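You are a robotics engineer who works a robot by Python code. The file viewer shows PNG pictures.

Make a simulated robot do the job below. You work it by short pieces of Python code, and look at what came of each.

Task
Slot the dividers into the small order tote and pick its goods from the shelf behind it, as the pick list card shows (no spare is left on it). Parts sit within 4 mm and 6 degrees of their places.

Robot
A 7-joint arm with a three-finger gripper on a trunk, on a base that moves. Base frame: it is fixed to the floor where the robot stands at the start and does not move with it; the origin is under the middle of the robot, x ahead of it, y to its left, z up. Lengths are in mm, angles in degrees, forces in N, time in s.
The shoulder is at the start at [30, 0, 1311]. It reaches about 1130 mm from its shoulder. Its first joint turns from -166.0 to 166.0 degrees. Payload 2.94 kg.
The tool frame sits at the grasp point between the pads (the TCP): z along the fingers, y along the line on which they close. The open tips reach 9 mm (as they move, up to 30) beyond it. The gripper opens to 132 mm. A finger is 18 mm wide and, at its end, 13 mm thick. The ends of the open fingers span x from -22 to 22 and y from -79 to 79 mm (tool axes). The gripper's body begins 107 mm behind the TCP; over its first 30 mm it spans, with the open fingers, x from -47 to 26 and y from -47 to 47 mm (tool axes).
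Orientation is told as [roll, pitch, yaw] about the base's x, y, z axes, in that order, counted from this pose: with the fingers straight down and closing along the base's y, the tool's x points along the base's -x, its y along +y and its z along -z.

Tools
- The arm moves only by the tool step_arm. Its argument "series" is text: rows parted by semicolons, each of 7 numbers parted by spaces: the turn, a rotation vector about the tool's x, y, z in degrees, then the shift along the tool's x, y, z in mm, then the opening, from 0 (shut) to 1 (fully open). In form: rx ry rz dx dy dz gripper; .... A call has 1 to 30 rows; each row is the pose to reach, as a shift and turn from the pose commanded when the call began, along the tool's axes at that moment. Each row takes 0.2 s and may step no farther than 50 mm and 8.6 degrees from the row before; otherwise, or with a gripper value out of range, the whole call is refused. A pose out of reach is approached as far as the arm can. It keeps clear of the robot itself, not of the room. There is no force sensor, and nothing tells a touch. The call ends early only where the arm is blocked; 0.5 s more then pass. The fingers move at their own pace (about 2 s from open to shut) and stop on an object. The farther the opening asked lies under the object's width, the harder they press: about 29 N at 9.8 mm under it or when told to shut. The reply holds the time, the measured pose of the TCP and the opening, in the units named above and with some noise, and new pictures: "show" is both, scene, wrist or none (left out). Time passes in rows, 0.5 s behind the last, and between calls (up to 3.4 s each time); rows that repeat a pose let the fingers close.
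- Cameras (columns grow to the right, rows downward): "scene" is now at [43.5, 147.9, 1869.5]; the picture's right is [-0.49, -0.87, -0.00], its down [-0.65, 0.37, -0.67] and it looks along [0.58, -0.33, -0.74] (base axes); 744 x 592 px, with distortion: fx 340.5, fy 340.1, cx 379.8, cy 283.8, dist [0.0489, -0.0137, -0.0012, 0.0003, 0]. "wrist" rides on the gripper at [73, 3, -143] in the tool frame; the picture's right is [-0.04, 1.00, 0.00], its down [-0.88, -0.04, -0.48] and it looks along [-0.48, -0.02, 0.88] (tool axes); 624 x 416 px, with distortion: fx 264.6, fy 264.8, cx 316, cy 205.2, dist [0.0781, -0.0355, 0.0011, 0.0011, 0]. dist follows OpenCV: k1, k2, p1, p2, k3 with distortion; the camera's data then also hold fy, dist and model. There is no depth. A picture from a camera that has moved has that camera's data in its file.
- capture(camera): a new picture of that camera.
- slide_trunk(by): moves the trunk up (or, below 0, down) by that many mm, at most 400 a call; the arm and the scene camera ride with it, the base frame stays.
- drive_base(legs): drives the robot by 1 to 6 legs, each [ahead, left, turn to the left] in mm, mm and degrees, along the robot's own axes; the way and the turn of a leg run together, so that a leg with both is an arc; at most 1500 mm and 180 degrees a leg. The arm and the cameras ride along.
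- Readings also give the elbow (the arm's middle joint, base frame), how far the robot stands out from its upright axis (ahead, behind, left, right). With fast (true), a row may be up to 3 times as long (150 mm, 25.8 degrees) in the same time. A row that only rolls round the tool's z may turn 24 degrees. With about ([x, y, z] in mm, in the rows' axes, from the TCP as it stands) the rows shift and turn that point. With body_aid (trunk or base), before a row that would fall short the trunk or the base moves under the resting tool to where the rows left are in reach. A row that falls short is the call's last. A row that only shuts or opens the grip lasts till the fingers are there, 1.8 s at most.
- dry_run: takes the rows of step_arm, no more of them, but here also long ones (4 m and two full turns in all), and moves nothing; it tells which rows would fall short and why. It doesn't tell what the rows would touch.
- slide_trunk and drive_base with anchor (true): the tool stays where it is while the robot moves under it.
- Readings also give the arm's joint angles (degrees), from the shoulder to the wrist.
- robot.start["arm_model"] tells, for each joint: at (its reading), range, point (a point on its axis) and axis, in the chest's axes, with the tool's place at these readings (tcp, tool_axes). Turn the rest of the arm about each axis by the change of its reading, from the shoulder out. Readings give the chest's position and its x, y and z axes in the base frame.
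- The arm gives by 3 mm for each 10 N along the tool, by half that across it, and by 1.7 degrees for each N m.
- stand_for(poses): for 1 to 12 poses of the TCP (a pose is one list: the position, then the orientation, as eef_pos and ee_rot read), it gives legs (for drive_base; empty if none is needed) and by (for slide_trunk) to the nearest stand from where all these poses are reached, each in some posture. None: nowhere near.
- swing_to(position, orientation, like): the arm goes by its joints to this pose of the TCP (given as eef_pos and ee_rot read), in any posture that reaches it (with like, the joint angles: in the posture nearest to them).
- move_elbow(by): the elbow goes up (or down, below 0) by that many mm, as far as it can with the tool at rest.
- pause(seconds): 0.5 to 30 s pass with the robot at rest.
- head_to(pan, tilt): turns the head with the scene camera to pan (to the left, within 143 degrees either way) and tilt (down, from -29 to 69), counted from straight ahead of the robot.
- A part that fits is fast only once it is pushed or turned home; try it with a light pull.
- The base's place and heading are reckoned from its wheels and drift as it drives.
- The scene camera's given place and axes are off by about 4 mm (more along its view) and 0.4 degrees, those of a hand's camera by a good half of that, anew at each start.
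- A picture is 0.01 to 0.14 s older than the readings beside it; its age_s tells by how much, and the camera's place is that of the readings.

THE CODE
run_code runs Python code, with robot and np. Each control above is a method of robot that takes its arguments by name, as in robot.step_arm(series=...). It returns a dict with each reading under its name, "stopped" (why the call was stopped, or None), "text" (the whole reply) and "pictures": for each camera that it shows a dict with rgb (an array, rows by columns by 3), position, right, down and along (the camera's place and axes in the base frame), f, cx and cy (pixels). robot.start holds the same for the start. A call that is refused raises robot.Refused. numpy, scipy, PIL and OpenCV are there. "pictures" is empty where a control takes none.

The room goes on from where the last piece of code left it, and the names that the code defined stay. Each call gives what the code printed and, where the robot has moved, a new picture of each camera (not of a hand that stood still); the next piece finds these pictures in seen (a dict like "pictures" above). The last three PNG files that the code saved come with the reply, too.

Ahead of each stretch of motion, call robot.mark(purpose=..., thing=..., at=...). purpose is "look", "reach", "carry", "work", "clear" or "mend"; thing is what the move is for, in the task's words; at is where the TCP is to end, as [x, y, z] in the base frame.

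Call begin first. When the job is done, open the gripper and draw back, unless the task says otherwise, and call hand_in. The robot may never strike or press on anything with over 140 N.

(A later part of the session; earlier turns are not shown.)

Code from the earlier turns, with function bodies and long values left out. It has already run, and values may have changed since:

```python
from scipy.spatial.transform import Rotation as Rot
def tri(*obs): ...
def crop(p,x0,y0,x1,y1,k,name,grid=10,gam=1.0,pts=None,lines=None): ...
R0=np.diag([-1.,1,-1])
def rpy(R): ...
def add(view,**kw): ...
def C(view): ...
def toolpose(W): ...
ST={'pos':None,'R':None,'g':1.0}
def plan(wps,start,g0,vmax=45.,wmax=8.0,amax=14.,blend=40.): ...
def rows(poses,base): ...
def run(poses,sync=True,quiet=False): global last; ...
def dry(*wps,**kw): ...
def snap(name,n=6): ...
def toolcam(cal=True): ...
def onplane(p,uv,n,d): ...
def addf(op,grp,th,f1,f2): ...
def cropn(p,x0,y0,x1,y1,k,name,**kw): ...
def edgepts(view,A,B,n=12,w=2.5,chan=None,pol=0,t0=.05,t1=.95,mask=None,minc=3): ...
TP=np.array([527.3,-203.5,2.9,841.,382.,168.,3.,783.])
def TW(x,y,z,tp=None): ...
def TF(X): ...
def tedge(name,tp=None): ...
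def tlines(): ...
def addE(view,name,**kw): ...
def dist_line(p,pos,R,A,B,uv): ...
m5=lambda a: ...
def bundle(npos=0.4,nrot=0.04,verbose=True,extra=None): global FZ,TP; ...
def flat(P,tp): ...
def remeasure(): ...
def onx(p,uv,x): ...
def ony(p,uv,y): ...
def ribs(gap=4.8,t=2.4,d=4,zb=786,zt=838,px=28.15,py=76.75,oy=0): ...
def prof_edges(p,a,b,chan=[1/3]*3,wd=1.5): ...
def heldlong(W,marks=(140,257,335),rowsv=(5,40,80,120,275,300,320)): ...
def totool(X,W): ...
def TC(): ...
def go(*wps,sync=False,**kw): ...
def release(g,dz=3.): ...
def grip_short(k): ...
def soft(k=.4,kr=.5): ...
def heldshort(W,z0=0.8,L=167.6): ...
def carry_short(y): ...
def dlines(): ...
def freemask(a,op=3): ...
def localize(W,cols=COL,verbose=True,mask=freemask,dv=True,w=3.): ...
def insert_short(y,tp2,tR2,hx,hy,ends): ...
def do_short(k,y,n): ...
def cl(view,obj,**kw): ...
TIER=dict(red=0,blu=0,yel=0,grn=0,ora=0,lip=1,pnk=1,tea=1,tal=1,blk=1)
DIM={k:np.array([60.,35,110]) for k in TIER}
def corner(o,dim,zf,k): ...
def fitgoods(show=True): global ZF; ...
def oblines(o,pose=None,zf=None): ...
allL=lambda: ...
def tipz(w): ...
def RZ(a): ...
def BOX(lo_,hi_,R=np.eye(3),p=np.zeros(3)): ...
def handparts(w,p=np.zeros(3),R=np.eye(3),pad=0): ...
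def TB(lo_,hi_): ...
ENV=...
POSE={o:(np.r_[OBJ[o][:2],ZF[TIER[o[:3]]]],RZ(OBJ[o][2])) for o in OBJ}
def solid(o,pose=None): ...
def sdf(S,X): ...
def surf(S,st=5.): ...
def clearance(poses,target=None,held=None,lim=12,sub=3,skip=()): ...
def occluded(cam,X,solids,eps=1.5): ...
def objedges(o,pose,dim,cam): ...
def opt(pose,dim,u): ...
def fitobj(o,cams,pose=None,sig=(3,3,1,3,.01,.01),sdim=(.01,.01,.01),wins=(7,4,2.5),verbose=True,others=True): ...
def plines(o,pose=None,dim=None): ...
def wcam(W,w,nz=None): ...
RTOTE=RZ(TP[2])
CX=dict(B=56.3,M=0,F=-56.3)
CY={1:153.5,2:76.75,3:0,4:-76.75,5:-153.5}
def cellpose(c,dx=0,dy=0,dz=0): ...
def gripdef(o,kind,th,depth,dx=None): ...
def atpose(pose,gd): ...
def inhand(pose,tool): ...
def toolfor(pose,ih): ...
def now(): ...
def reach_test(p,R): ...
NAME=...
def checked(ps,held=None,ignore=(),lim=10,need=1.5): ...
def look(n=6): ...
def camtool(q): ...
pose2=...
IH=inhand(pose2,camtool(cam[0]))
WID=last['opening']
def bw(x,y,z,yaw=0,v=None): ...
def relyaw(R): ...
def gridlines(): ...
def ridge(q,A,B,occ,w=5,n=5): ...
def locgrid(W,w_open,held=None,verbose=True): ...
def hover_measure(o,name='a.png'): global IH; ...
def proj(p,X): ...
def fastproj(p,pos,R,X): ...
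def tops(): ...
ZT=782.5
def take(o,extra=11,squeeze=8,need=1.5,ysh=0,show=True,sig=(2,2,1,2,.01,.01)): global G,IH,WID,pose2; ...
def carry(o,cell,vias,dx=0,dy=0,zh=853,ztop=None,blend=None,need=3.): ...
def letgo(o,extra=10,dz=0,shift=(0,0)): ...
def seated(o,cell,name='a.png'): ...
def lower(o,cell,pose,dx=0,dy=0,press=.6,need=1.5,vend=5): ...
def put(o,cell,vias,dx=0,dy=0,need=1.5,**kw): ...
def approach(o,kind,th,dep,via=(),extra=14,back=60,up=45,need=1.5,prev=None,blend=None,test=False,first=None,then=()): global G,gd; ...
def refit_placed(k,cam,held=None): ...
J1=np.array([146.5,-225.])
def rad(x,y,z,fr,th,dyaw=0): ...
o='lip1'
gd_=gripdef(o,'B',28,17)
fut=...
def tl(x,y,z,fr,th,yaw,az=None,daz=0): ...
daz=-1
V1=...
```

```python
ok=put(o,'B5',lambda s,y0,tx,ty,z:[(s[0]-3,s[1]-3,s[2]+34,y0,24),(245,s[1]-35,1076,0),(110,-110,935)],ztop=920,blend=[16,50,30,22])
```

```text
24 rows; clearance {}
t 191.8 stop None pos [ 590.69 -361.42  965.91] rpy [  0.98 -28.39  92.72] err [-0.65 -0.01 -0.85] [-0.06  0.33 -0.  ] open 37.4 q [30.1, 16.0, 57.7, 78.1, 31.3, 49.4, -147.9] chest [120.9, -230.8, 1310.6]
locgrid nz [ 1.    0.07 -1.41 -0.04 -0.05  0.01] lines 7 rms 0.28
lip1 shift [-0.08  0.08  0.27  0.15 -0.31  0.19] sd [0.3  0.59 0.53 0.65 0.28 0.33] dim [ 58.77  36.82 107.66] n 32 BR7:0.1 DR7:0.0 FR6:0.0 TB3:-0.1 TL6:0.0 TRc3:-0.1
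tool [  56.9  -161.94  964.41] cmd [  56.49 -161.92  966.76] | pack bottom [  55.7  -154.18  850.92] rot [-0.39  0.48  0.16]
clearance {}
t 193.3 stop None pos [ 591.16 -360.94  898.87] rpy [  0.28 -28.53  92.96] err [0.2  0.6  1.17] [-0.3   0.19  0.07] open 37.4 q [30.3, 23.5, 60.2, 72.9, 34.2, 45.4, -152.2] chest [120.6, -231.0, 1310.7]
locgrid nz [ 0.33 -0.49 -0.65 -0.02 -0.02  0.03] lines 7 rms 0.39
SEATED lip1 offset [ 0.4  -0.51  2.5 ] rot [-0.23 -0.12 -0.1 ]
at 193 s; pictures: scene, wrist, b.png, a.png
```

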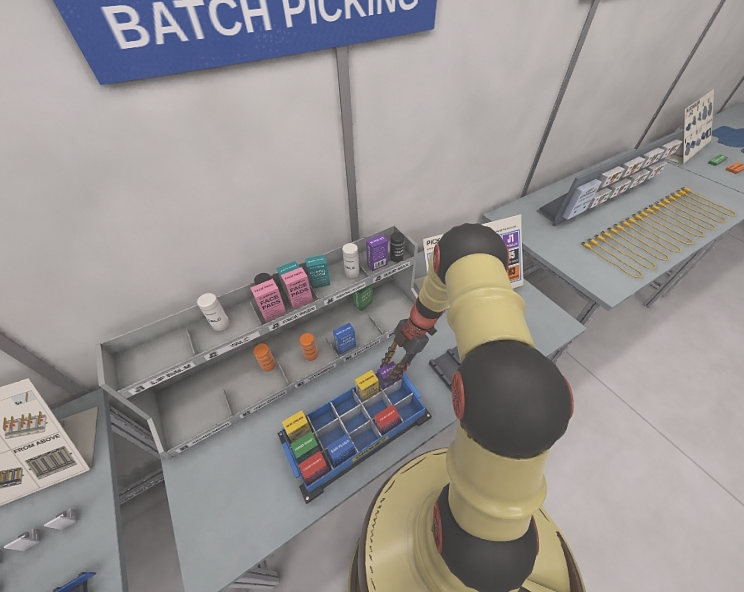

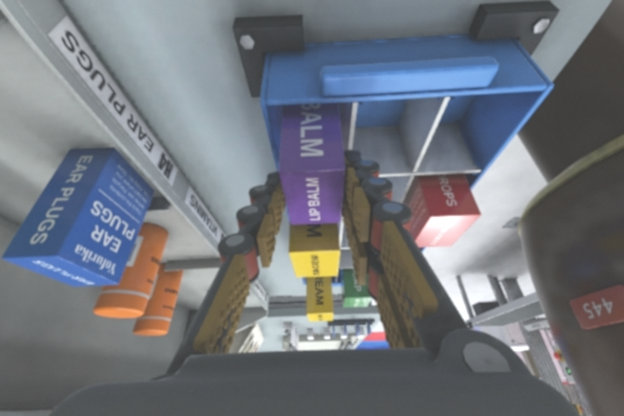

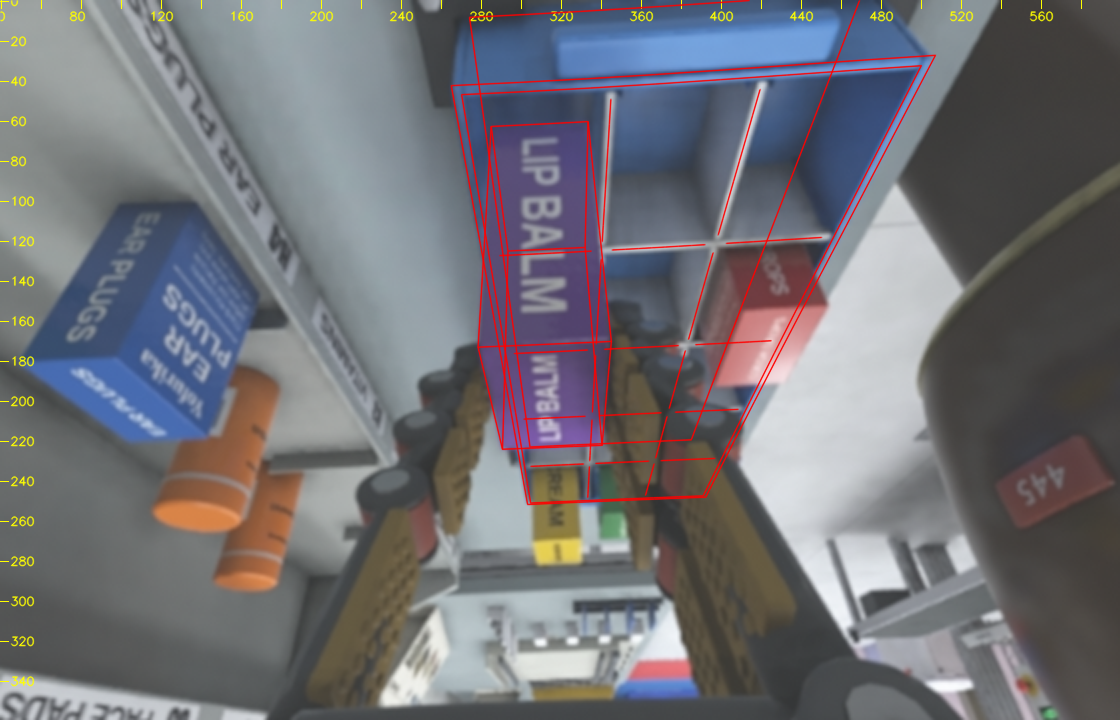

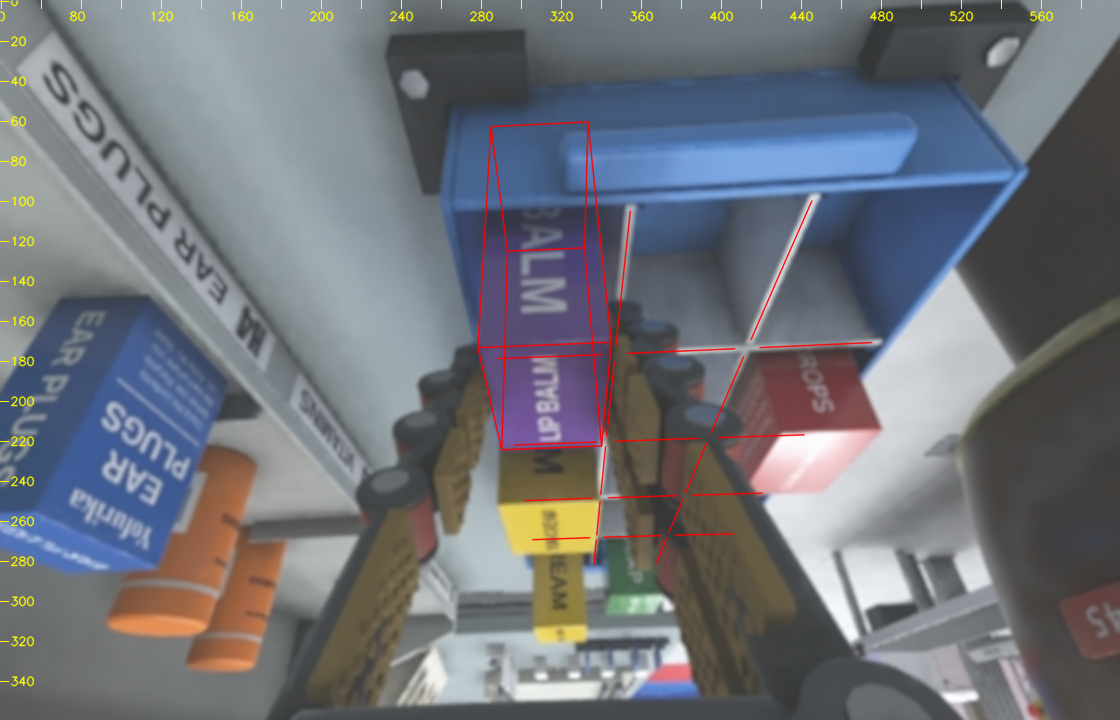

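```python
letgo('lip1',dz=2)
o='blk2'
if approach(o,'B',0,20,via=[(200,-290,1200,.8)],prev='lip1',up=45,extra=16,blend=[18,90],back=62): take(o,extra=13,sig=(3,3,1.5,.01,.01,.01))
```

```text
open 47.6
16 rows; clearance {}
t 198.5 stop None pos [ 883.69 -551.38 1202.83] rpy [-0.01 -0.11 93.1 ] err [0.52 2.35 1.03] [ 0.11 -0.    0.01] open 61.2 q [24.0, 46.7, 19.4, 35.2, 0.1, 78.3, -116.8] chest [123.9, -230.4, 1310.9]
blk2 shift [-2.1   1.23  1.06 -0.    0.    0.  ] sd [0.3  0.61 1.38 0.01 0.01 0.01] dim [46.34 46.34 90.38] n 36 bot4:0.4 side-16:0.7 side18:-0.6 top18:-0.5
5 rows; clearance {}
t 200.7 stop None pos [ 882.89 -553.5  1139.88] rpy [ 0.11 -0.15 93.09] err [ 1.89 -0.87 -0.98] [0.14 0.12 0.01] open 45.6 q [24.1, 48.0, 22.3, 36.9, 0.2, 72.6, -117.0] chest [124.0, -230.5, 1310.9]
blk2 shift [ 2.12 -0.29  0.61 -0.01  0.76 -0.22] sd [0.35 0.57 0.88 3.   0.45 0.39] dim [46.21 46.21 90.35] n 29 bot6:0.7 side-15:0.2 side16:-0.7 top12:-0.5
width 45.6 in hand [-1.63 -0.82 97.25] planned [ 0.    0.   98.84]
at 201 s; pictures: scene, wrist, b.png, a.png
```

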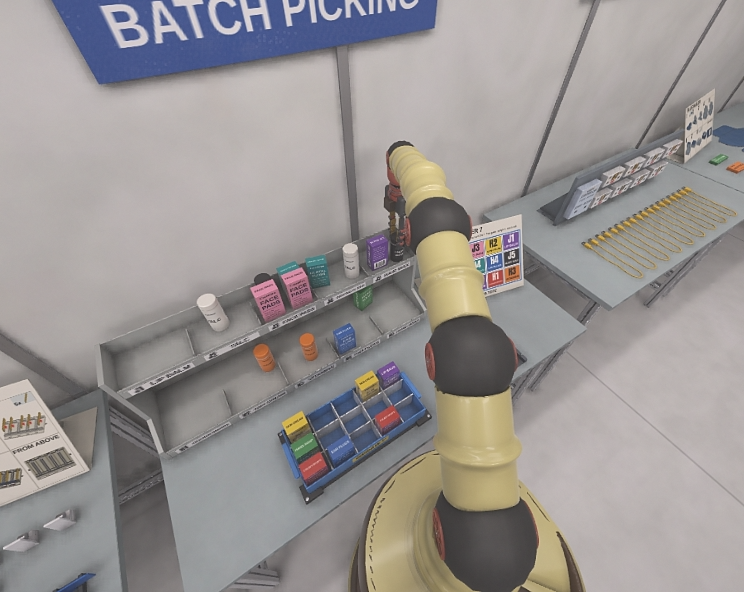

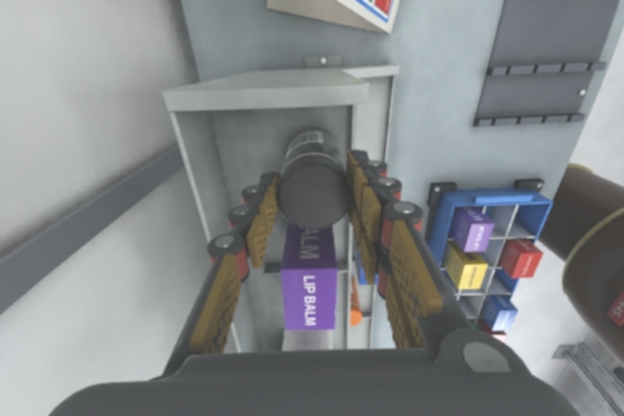

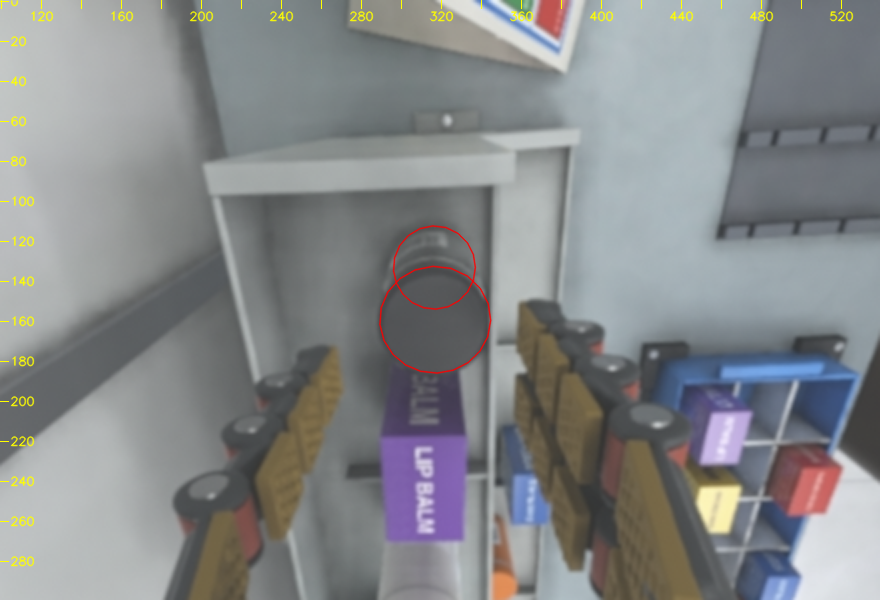

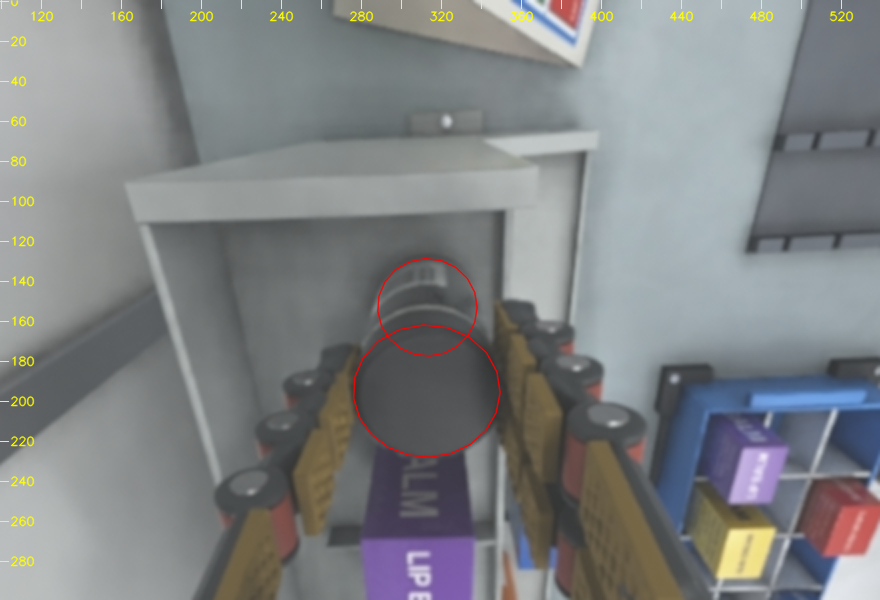

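```python
def carry(o,cell,vias,dx=0,dy=0,zh=853,ztop=None,blend=None,need=3.,yawend=0):
    s=TF(pose2[0]); y0=relyaw(pose2[1]); tx,ty=CX[cell[0]]+dx,CY[int(cell[1])]+dy; ztop=ztop or tops()+22
    wp=[bw(*v) for v in vias(s,y0,tx,ty,ztop)]+[bw(tx,ty,ztop,yawend),bw(tx,ty,zh,yawend,22)]
    ps=plan(wp,now()[:2],ST['g'],blend=blend or [20]+[60]*(len(wp)-3)+[min(22,(ztop-zh)*.45)]); ps+=[ps[-1]]
    if not checked(ps,held=(o,IH,WID),ignore=[('HELD','lowfloor')]+([('HELD','over')] if TIER[o[:3]] else []),need=need): print('NOT MOVED'); return False
    robot.mark(purpose='carry',thing=NAME[o[:3]],at=(ps[-1][0]-[0,0,zh-ZT]).round().tolist()); run(ps,sync=False); return True
ok=carry(o,'M5',lambda s,y0,tx,ty,z:[(s[0]-2,s[1]+2,s[2]+34,y0,24),(240,s[1]+25,1076,-15),(45,-175,940,-88)],ztop=915,blend=[16,45,25,20],yawend=-90)
if ok:
    W,cam,pose=hover_measure(o,'b.png'); crop(cam[0],240,90,400,250,7,'a.png',lines=plines(o,pose))
```

```text
20 rows; clearance {}
t 205.4 stop None pos [ 534.83 -357.82  949.79] rpy [0.36 0.62 3.22] err [ 0.96 -2.01 -0.48] [0.02 0.02 0.12] open 45.6 q [18.7, 2.2, 62.3, 95.6, 0.2, 20.4, -21.9] chest [119.2, -228.9, 1310.7]
locgrid nz [ 0.27  0.4  -1.44 -0.02  0.02  0.04] lines 18 rms 0.23
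blk2 shift [ 0.03 -0.15  0.74  0.01 -0.46  0.78] sd [0.38 0.46 0.79 2.   0.47 0.43] dim [46.47 46.47 90.4 ] n 34 bot8:0.3 side-15:0.7 side17:-0.9 top14:-0.2
tool [   0.51 -154.91  948.32] cmd [  -0.59 -153.24  950.27] | pack bottom [   0.16 -153.96  851.81] rot [ -0.5    0.78 -89.84]
at 205 s; pictures: scene, wrist, b.png, a.png
```

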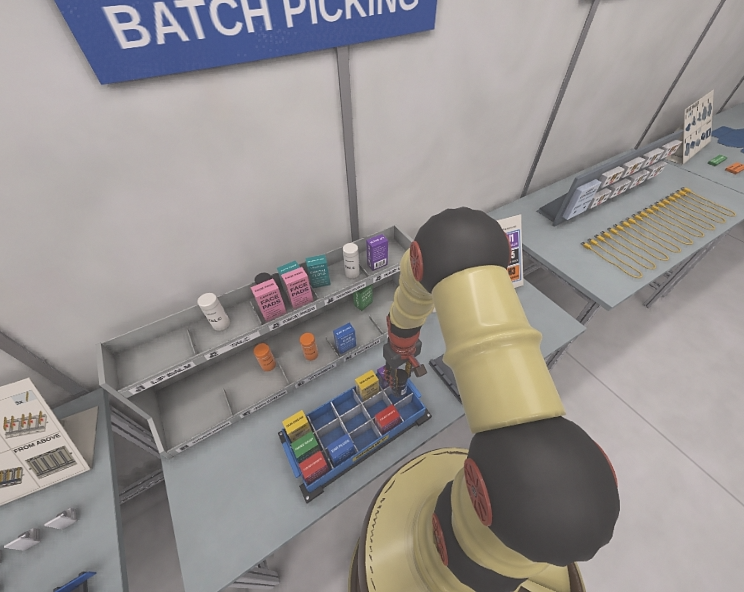

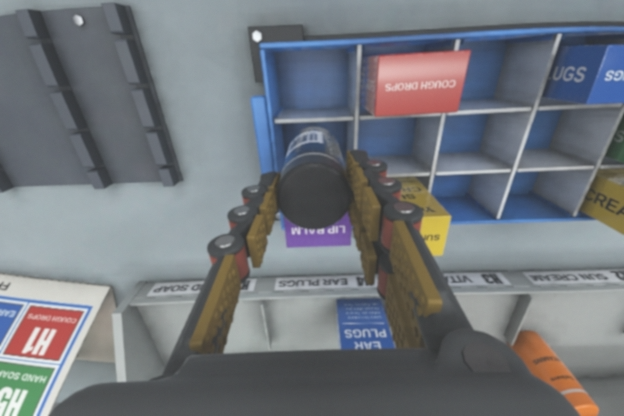

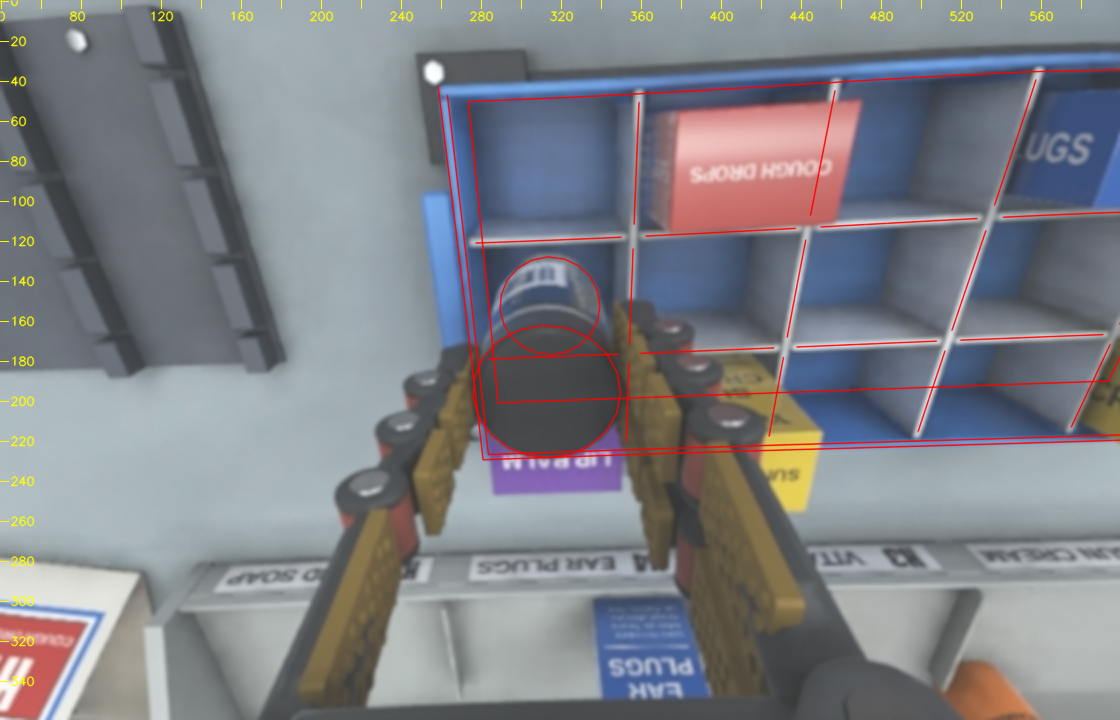

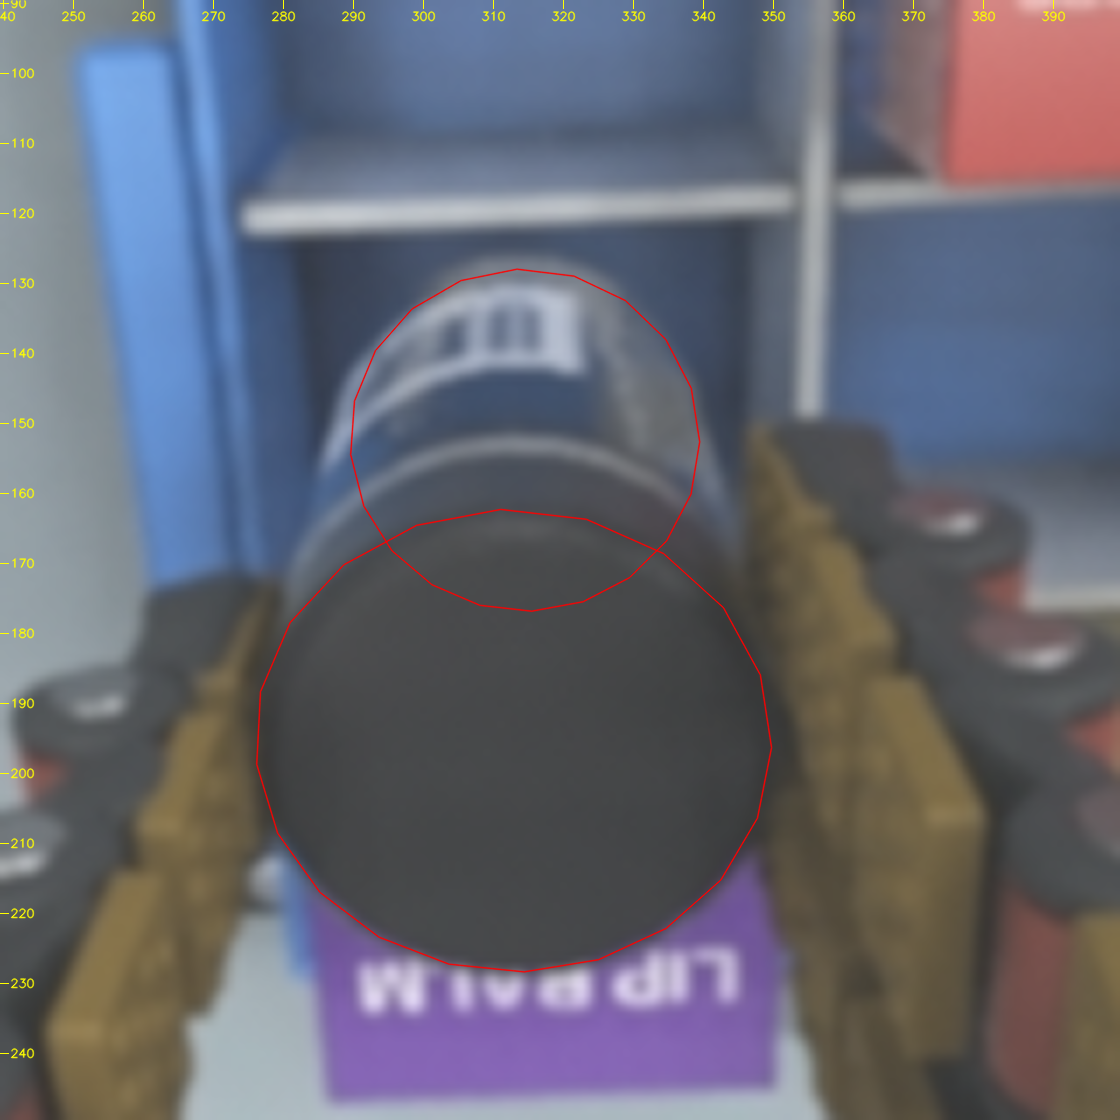

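```python
p,R=camtool(cam[0]); gd_=gripdef(o,'B',0,20)
IH=(np.array([0.2,-0.3,97.3]),gd_[1].T); pose=(p+R@IH[0],R@IH[1]); print(TF(pose[0]))
pose=lower(o,'M5',pose,dy=-.5,press=0)
```

```text
[  -0.78 -154.64  851.03]
clearance {}
t 207.0 stop None pos [ 533.95 -355.2   883.99] rpy [0.02 0.24 3.06] err [ 0.49 -0.58  2.27] [ 0.01  0.27 -0.04] open 45.6 q [18.3, 10.3, 65.8, 90.2, -0.2, 13.8, -21.1] chest [118.7, -229.0, 1310.9]
locgrid nz [ 0.66 -0.39 -0.66 -0.05  0.03  0.11] lines 15 rms 0.3
SEATED blk2 offset [-0.16  0.31  4.43] rot [ -0.22  -0.05 -89.91]
at 207 s; pictures: scene, wrist, a.png
```

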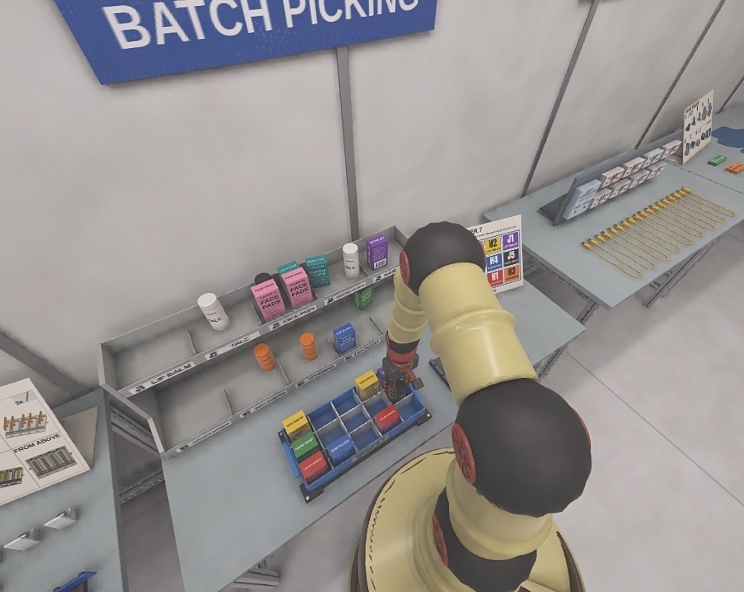

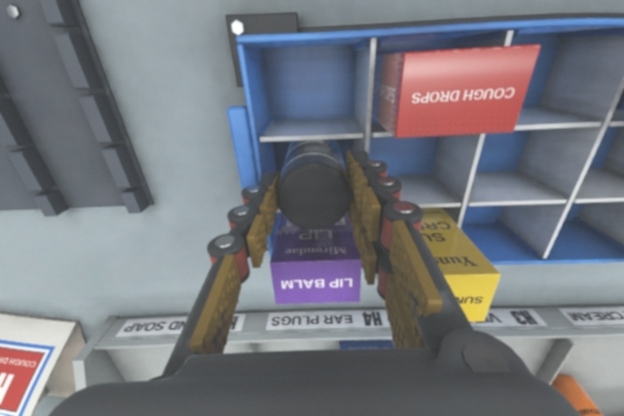

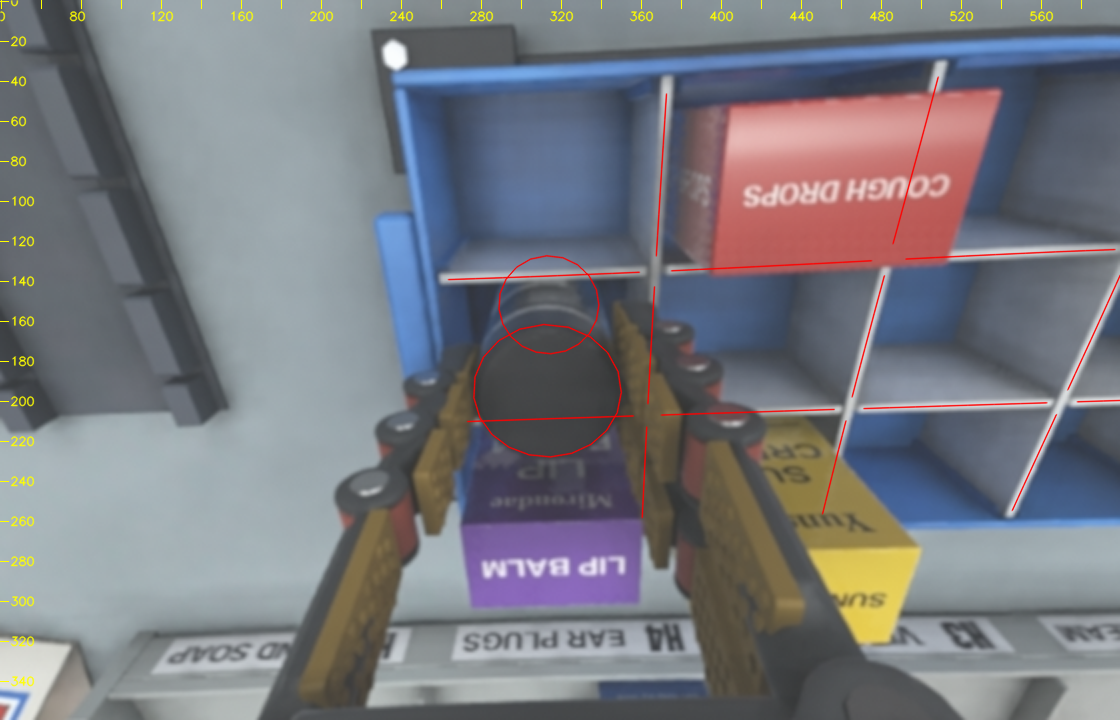

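```python
for t in ('lip','pnk','tea','tal','blk'): DIM[t][2]+=2.7
for k in POSE:
    if POSE[k][0][2]>1000: POSE[k]=(POSE[k][0]-[0,0,2.7],POSE[k][1])
ENV['over']=TB([296,-430,1005],[440,497,1037])
letgo('blk2',dz=3,extra=9)
o='blu2'
if approach(o,'A',12,15,via=[(110,-135,985,.5)],prev='blk2',up=60,blend=[22,50]): take(o,extra=11)
```

```text
open 55.3
12 rows; clearance {}
t 211.3 stop None pos [ 761.88 -291.01  984.16] rpy [  0.   -11.86   2.84] err [ 1.98 -1.21  0.18] [-0.    0.14  0.04] open 76.2 q [6.9, 16.9, 52.7, 75.6, 5.1, 22.8, -14.1] chest [122.3, -227.9, 1310.7]
blu2 shift [ 1.99 -1.53  0.86 -0.16  0.   -0.  ] sd [0.52 0.18 0.88 0.64 0.01 0.01] dim [63.23 37.57 98.28] n 47 DF7:-0.1 FL7:0.1 FR7:-0.0 TB7:-0.2 TFc5:1.1 TL7:0.0 TR7:-0.2
5 rows; clearance {}
t 214.2 stop None pos [ 774.42 -290.64  925.46] rpy [ -0.02 -11.75   2.87] err [ 0.   -0.03 -0.7 ] [-0.03  0.25  0.22] open 63.0 q [6.7, 24.6, 53.2, 70.7, 5.4, 19.7, -14.3] chest [122.6, -227.9, 1310.7]
blu2 shift [ 0.17  0.12 -0.42 -0.15 -0.13  0.46] sd [0.68 0.36 0.81 0.72 0.4  0.33] dim [62.93 36.89 97.98] n 34 DF7:0.2 FL5:-0.3 FR7:0.2 TB7:-0.0 TFc6:-0.0 TR2:0.1
width 63.0 in hand [ 19.15  -0.04 108.15] planned [ 19.08   0.   108.47]
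at 214 s; pictures: scene, wrist, b.png, a.png
```

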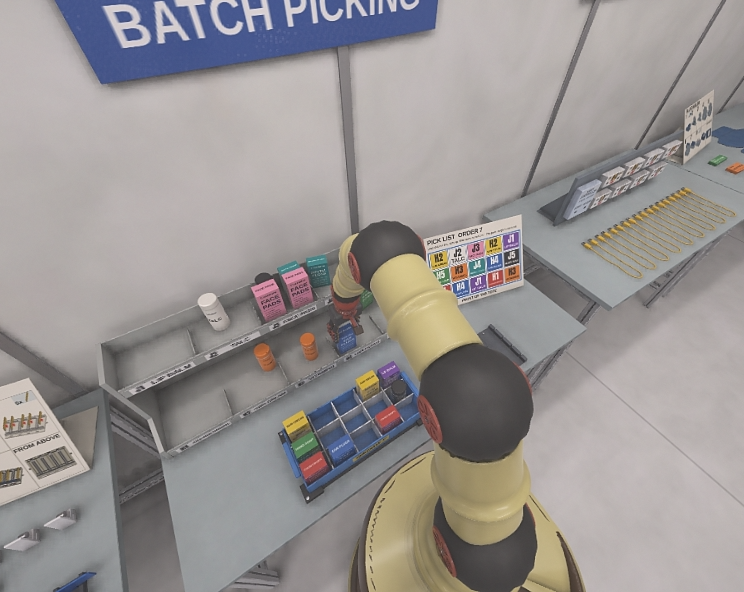

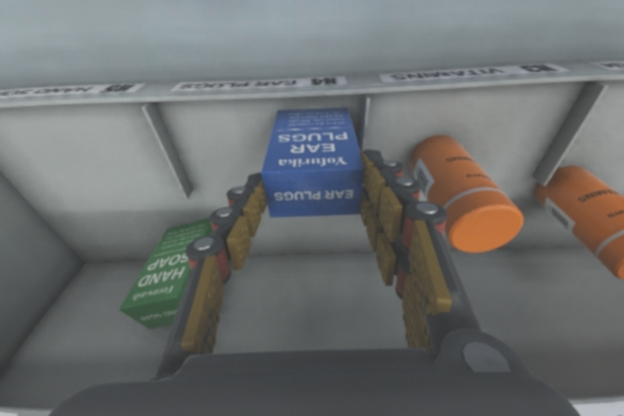

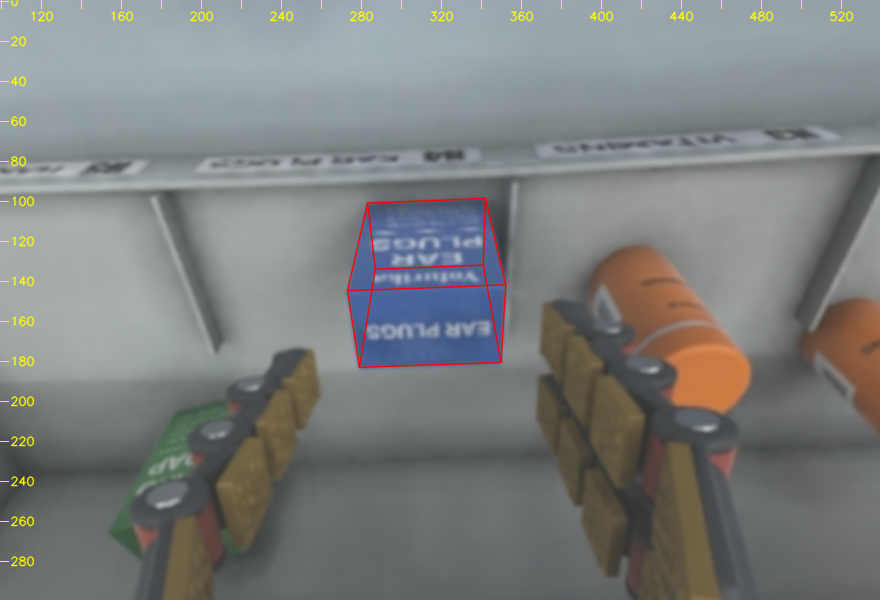

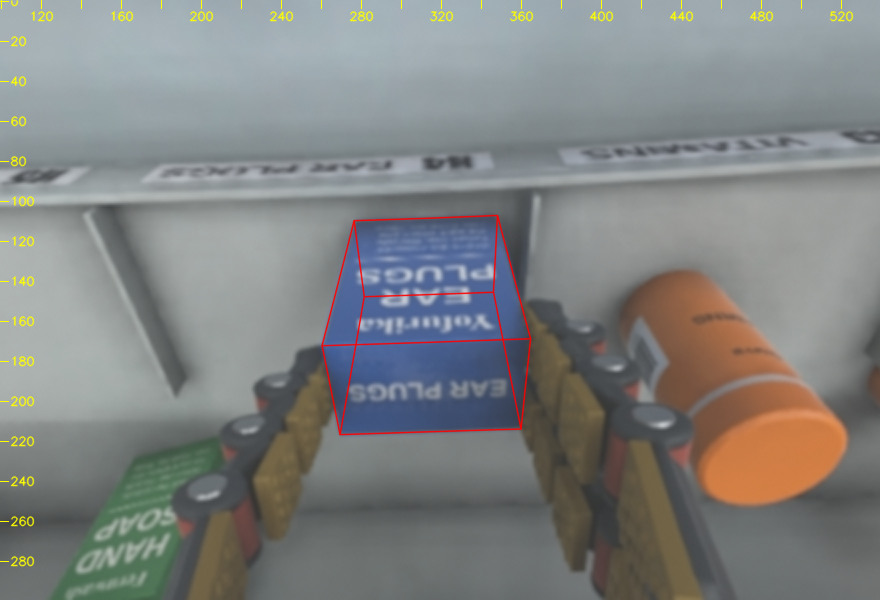

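```python
ok=put(o,'M4',lambda s,y0,tx,ty,z:[(s[0]-6,s[1],s[2]+52,y0,28),(165,-90,932,0)],ztop=932,blend=[24,40,20])
```

```text
15 rows; clearance {}
t 217.5 stop None pos [ 525.27 -279.63  961.17] rpy [  0.23 -12.16   3.46] err [-0.94  0.18 -1.58] [0.12 0.05 0.05] open 63.0 q [10.0, -16.0, 76.0, 101.3, 23.7, 7.4, -36.3] chest [118.5, -227.6, 1310.7]
locgrid nz [ 0.86  0.16 -0.96  0.01 -0.01  0.02] lines 17 rms 0.3
blu2 shift [-0.54  0.2  -0.02 -0.42 -0.96 -0.26] sd [0.54 0.41 0.7  0.69 0.54 0.29] dim [62.85 37.1  98.  ] n 34 DF7:0.1 FL5:-0.3 FR6:0.3 TB7:-0.3 TFc7:0.5 TR2:0.0
tool [ -4.18 -76.54 960.23] cmd [ -4.15 -76.93 962.76] | pack bottom [ -0.19 -77.55 850.47] rot [-0.83 -0.23 -0.35]
clearance {}
t 219.4 stop None pos [ 526.4  -279.92  894.81] rpy [  0.79 -11.85   3.71] err [-0.49  0.71  0.61] [-0.17  0.12  0.07] open 63.0 q [10.6, -14.4, 89.6, 88.3, 36.9, 6.2, -50.6] chest [118.1, -228.5, 1306.7]
locgrid nz [ 0.35 -0.37 -0.9  -0.01 -0.    0.08] lines 15 rms 0.36
SEATED blu2 offset [-0.17 -0.6   2.04] rot [-0.3  -0.04  0.08]
at 219 s; pictures: scene, wrist, b.png, a.png
```

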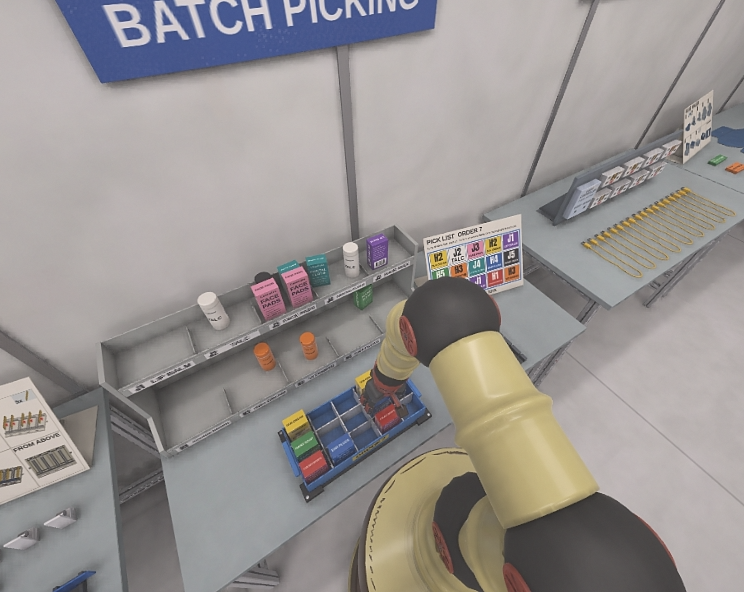

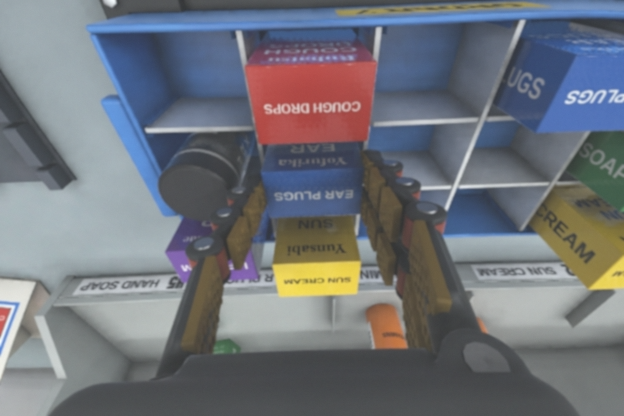

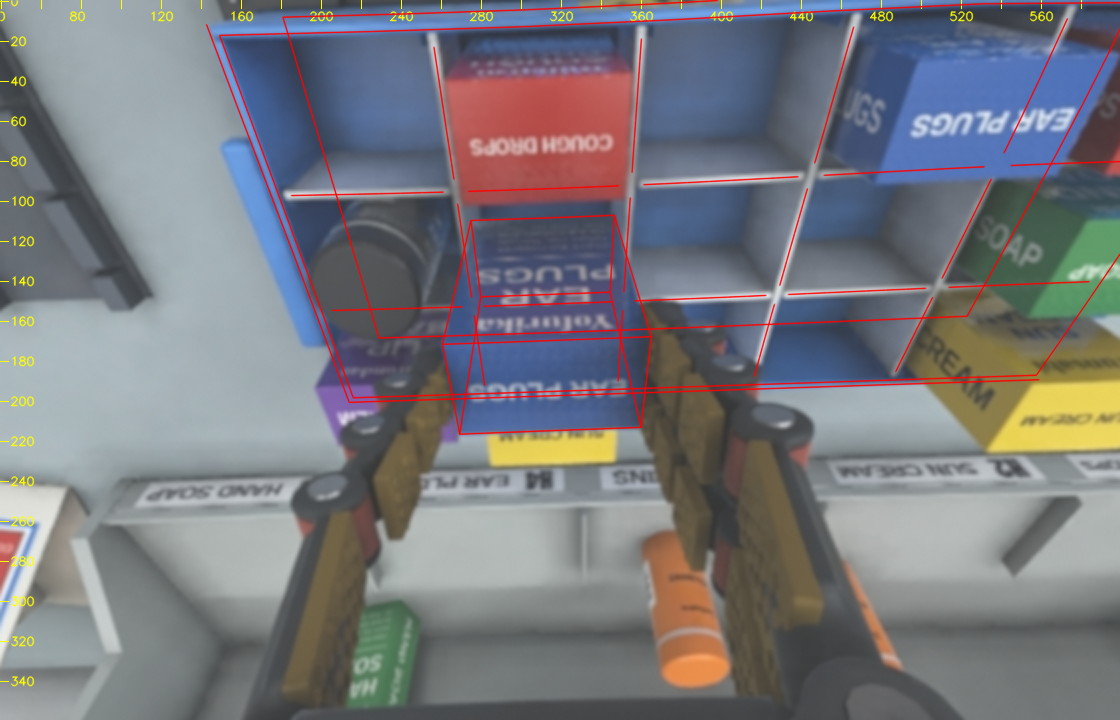

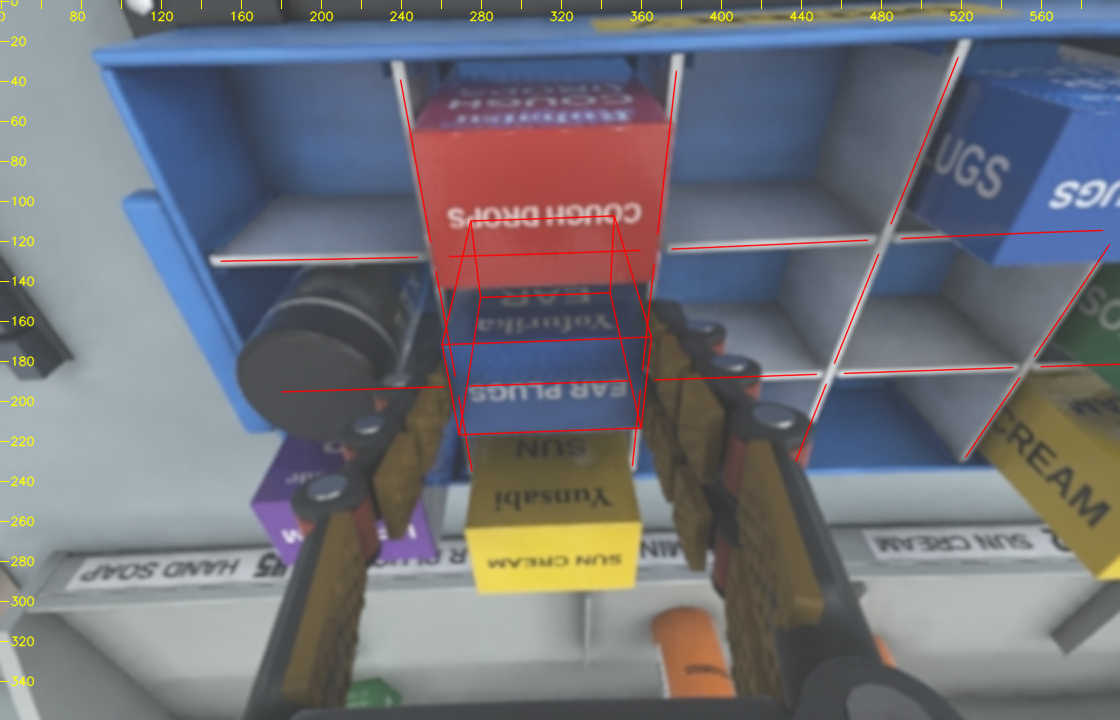

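```python
ZT=783.5
letgo('blu2',dz=1.5,extra=8)
o='tal1'
if approach(o,'B',0,22,via=[(60,-30,1050,.2,[0,-2,15]),(250,150,1222,.85)],prev='blu2',up=55,extra=16,blend=[22,50,70],back=62): take(o,extra=13,sig=(3,3,1.5,.01,.01,.01))
```

```text
open 70.8
20 rows; clearance {('thumb_tip', 'blk2'): (4.4, 0.0)}
t 225.4 stop None pos [ 890.48   36.03 1220.43] rpy [-0.15  0.06 93.01] err [-0.38 -0.97 -0.2 ] [-0.05 -0.15 -0.07] open 62.4 q [-19.3, 45.8, 10.6, 48.3, -0.1, 74.9, -73.4] chest [123.7, -226.0, 1311.5]
tal1 shift [ 0.61  1.27  1.18  0.    0.   -0.  ] sd [0.21 0.54 1.35 0.01 0.01 0.01] dim [ 46.82  46.82 113.64] n 44 bot8:0.3 side-18:0.4 side18:-0.7 top20:-0.1
5 rows; clearance {}
t 227.7 stop None pos [ 890.4    38.82 1158.48] rpy [ 0.06  0.33 93.  ] err [-0.99  0.53 -1.33] [-0.33  0.04 -0.08] open 45.9 q [-19.5, 47.5, 13.1, 49.6, -0.2, 69.5, -73.2] chest [123.9, -225.8, 1311.5]
tal1 shift [-0.55 -0.48  0.43  0.    0.11  0.14] sd [0.29 0.49 0.86 3.   0.28 0.29] dim [ 46.42  46.42 113.6 ] n 37 bot8:0.2 side-16:0.6 side18:-0.6 top15:-0.1
width 45.9 in hand [  0.16  -0.26 118.38] planned [  0.     0.   120.13]
at 228 s; pictures: scene, wrist, b.png, a.png
```

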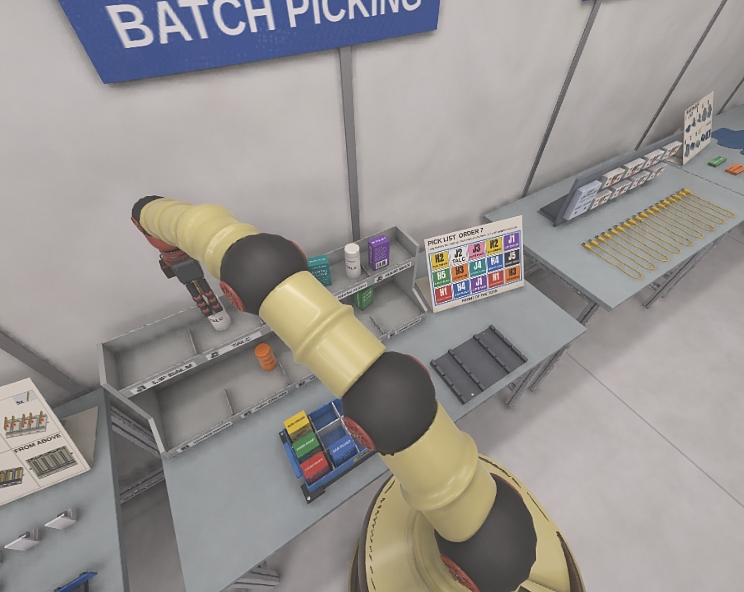

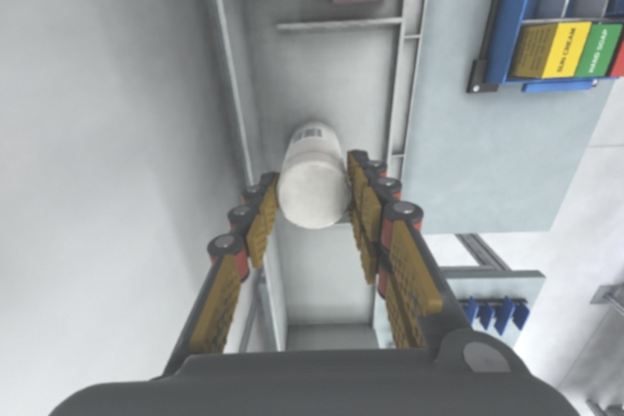

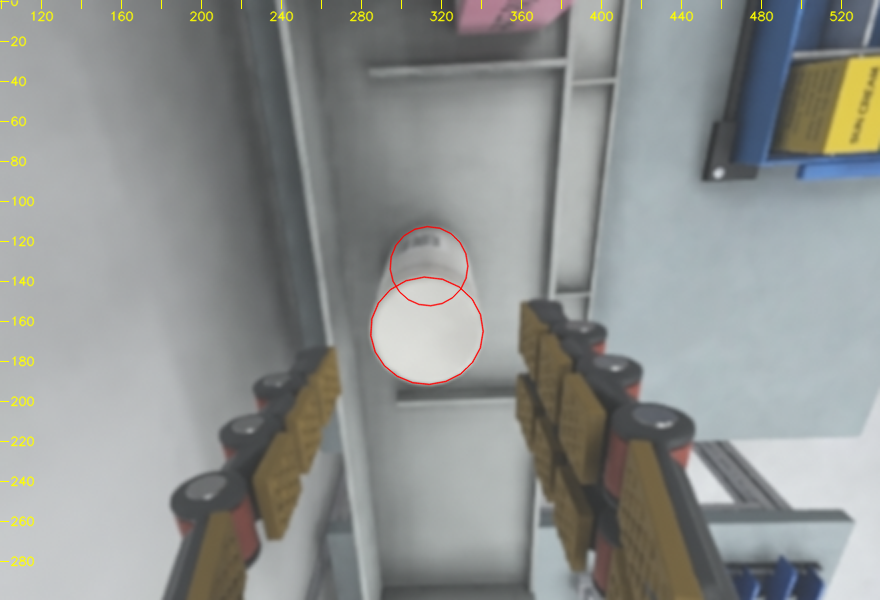

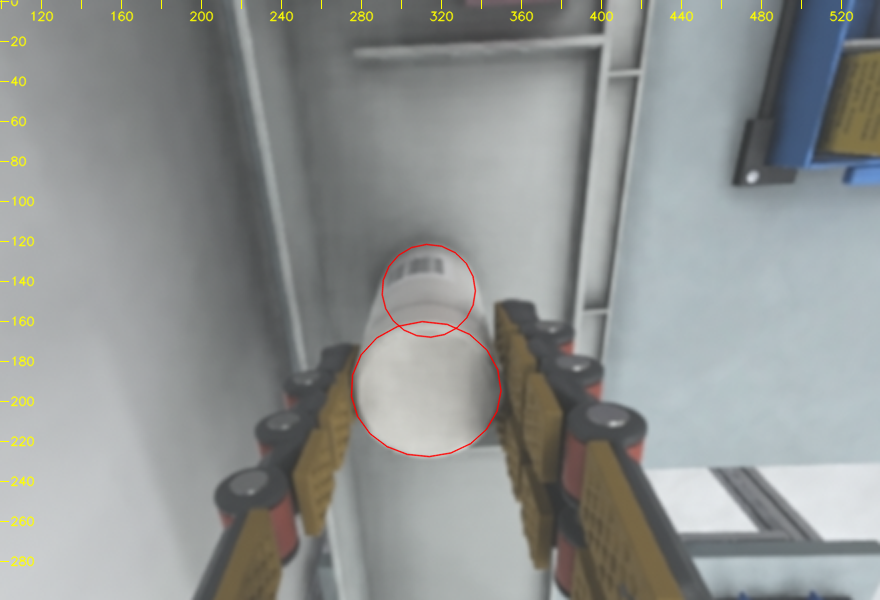

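```python
ok=put(o,'B2',lambda s,y0,tx,ty,z:[(s[0]-4,s[1]-2,s[2]+36,y0,24),(245,s[1]-40,1076,0),(75,80,945)],dx=.4,ztop=925,blend=[16,45,20,22])
```

```text
17 rows; clearance {}
t 232.2 stop None pos [ 578.97 -121.85  970.09] rpy [ 0.08  0.63 93.02] err [ 0.75  0.19 -1.28] [-0.2   0.15  0.02] open 45.9 q [-13.9, 12.9, 45.0, 102.0, -1.6, 20.0, -77.4] chest [120.7, -226.4, 1312.9]
locgrid nz [-0.38 -0.6  -0.63 -0.03  0.02 -0.  ] lines 10 rms 0.32
tal1 shift [-0.36 -0.1   0.46 -0.   -0.51 -0.21] sd [0.3  0.41 0.78 2.   0.26 0.29] dim [ 46.6   46.6  113.63] n 34 bot7:0.1 side-15:1.0 side18:-0.3 top14:-0.0
tool [ 56.57  77.3  969.42] cmd [ 56.27  77.82 971.37] | pack bottom [ 56.69  74.65 851.53] rot [-0.74 -0.04  0.02]
clearance {}
t 233.8 stop None pos [ 578.56 -120.42  902.87] rpy [ 0.14 -0.22 93.05] err [0.29 1.05 0.1 ] [-0.09  0.18  0.06] open 45.9 q [-13.4, 20.4, 48.2, 97.4, 1.2, 13.8, -80.5] chest [121.0, -226.3, 1312.9]
locgrid nz [-0.26 -2.05 -0.35 -0.08  0.03  0.03] lines 10 rms 0.3
SEATED tal1 offset [-0.06 -0.83  1.27] rot [0.03 0.03 0.08]
at 234 s; pictures: scene, wrist, b.png, a.png
```

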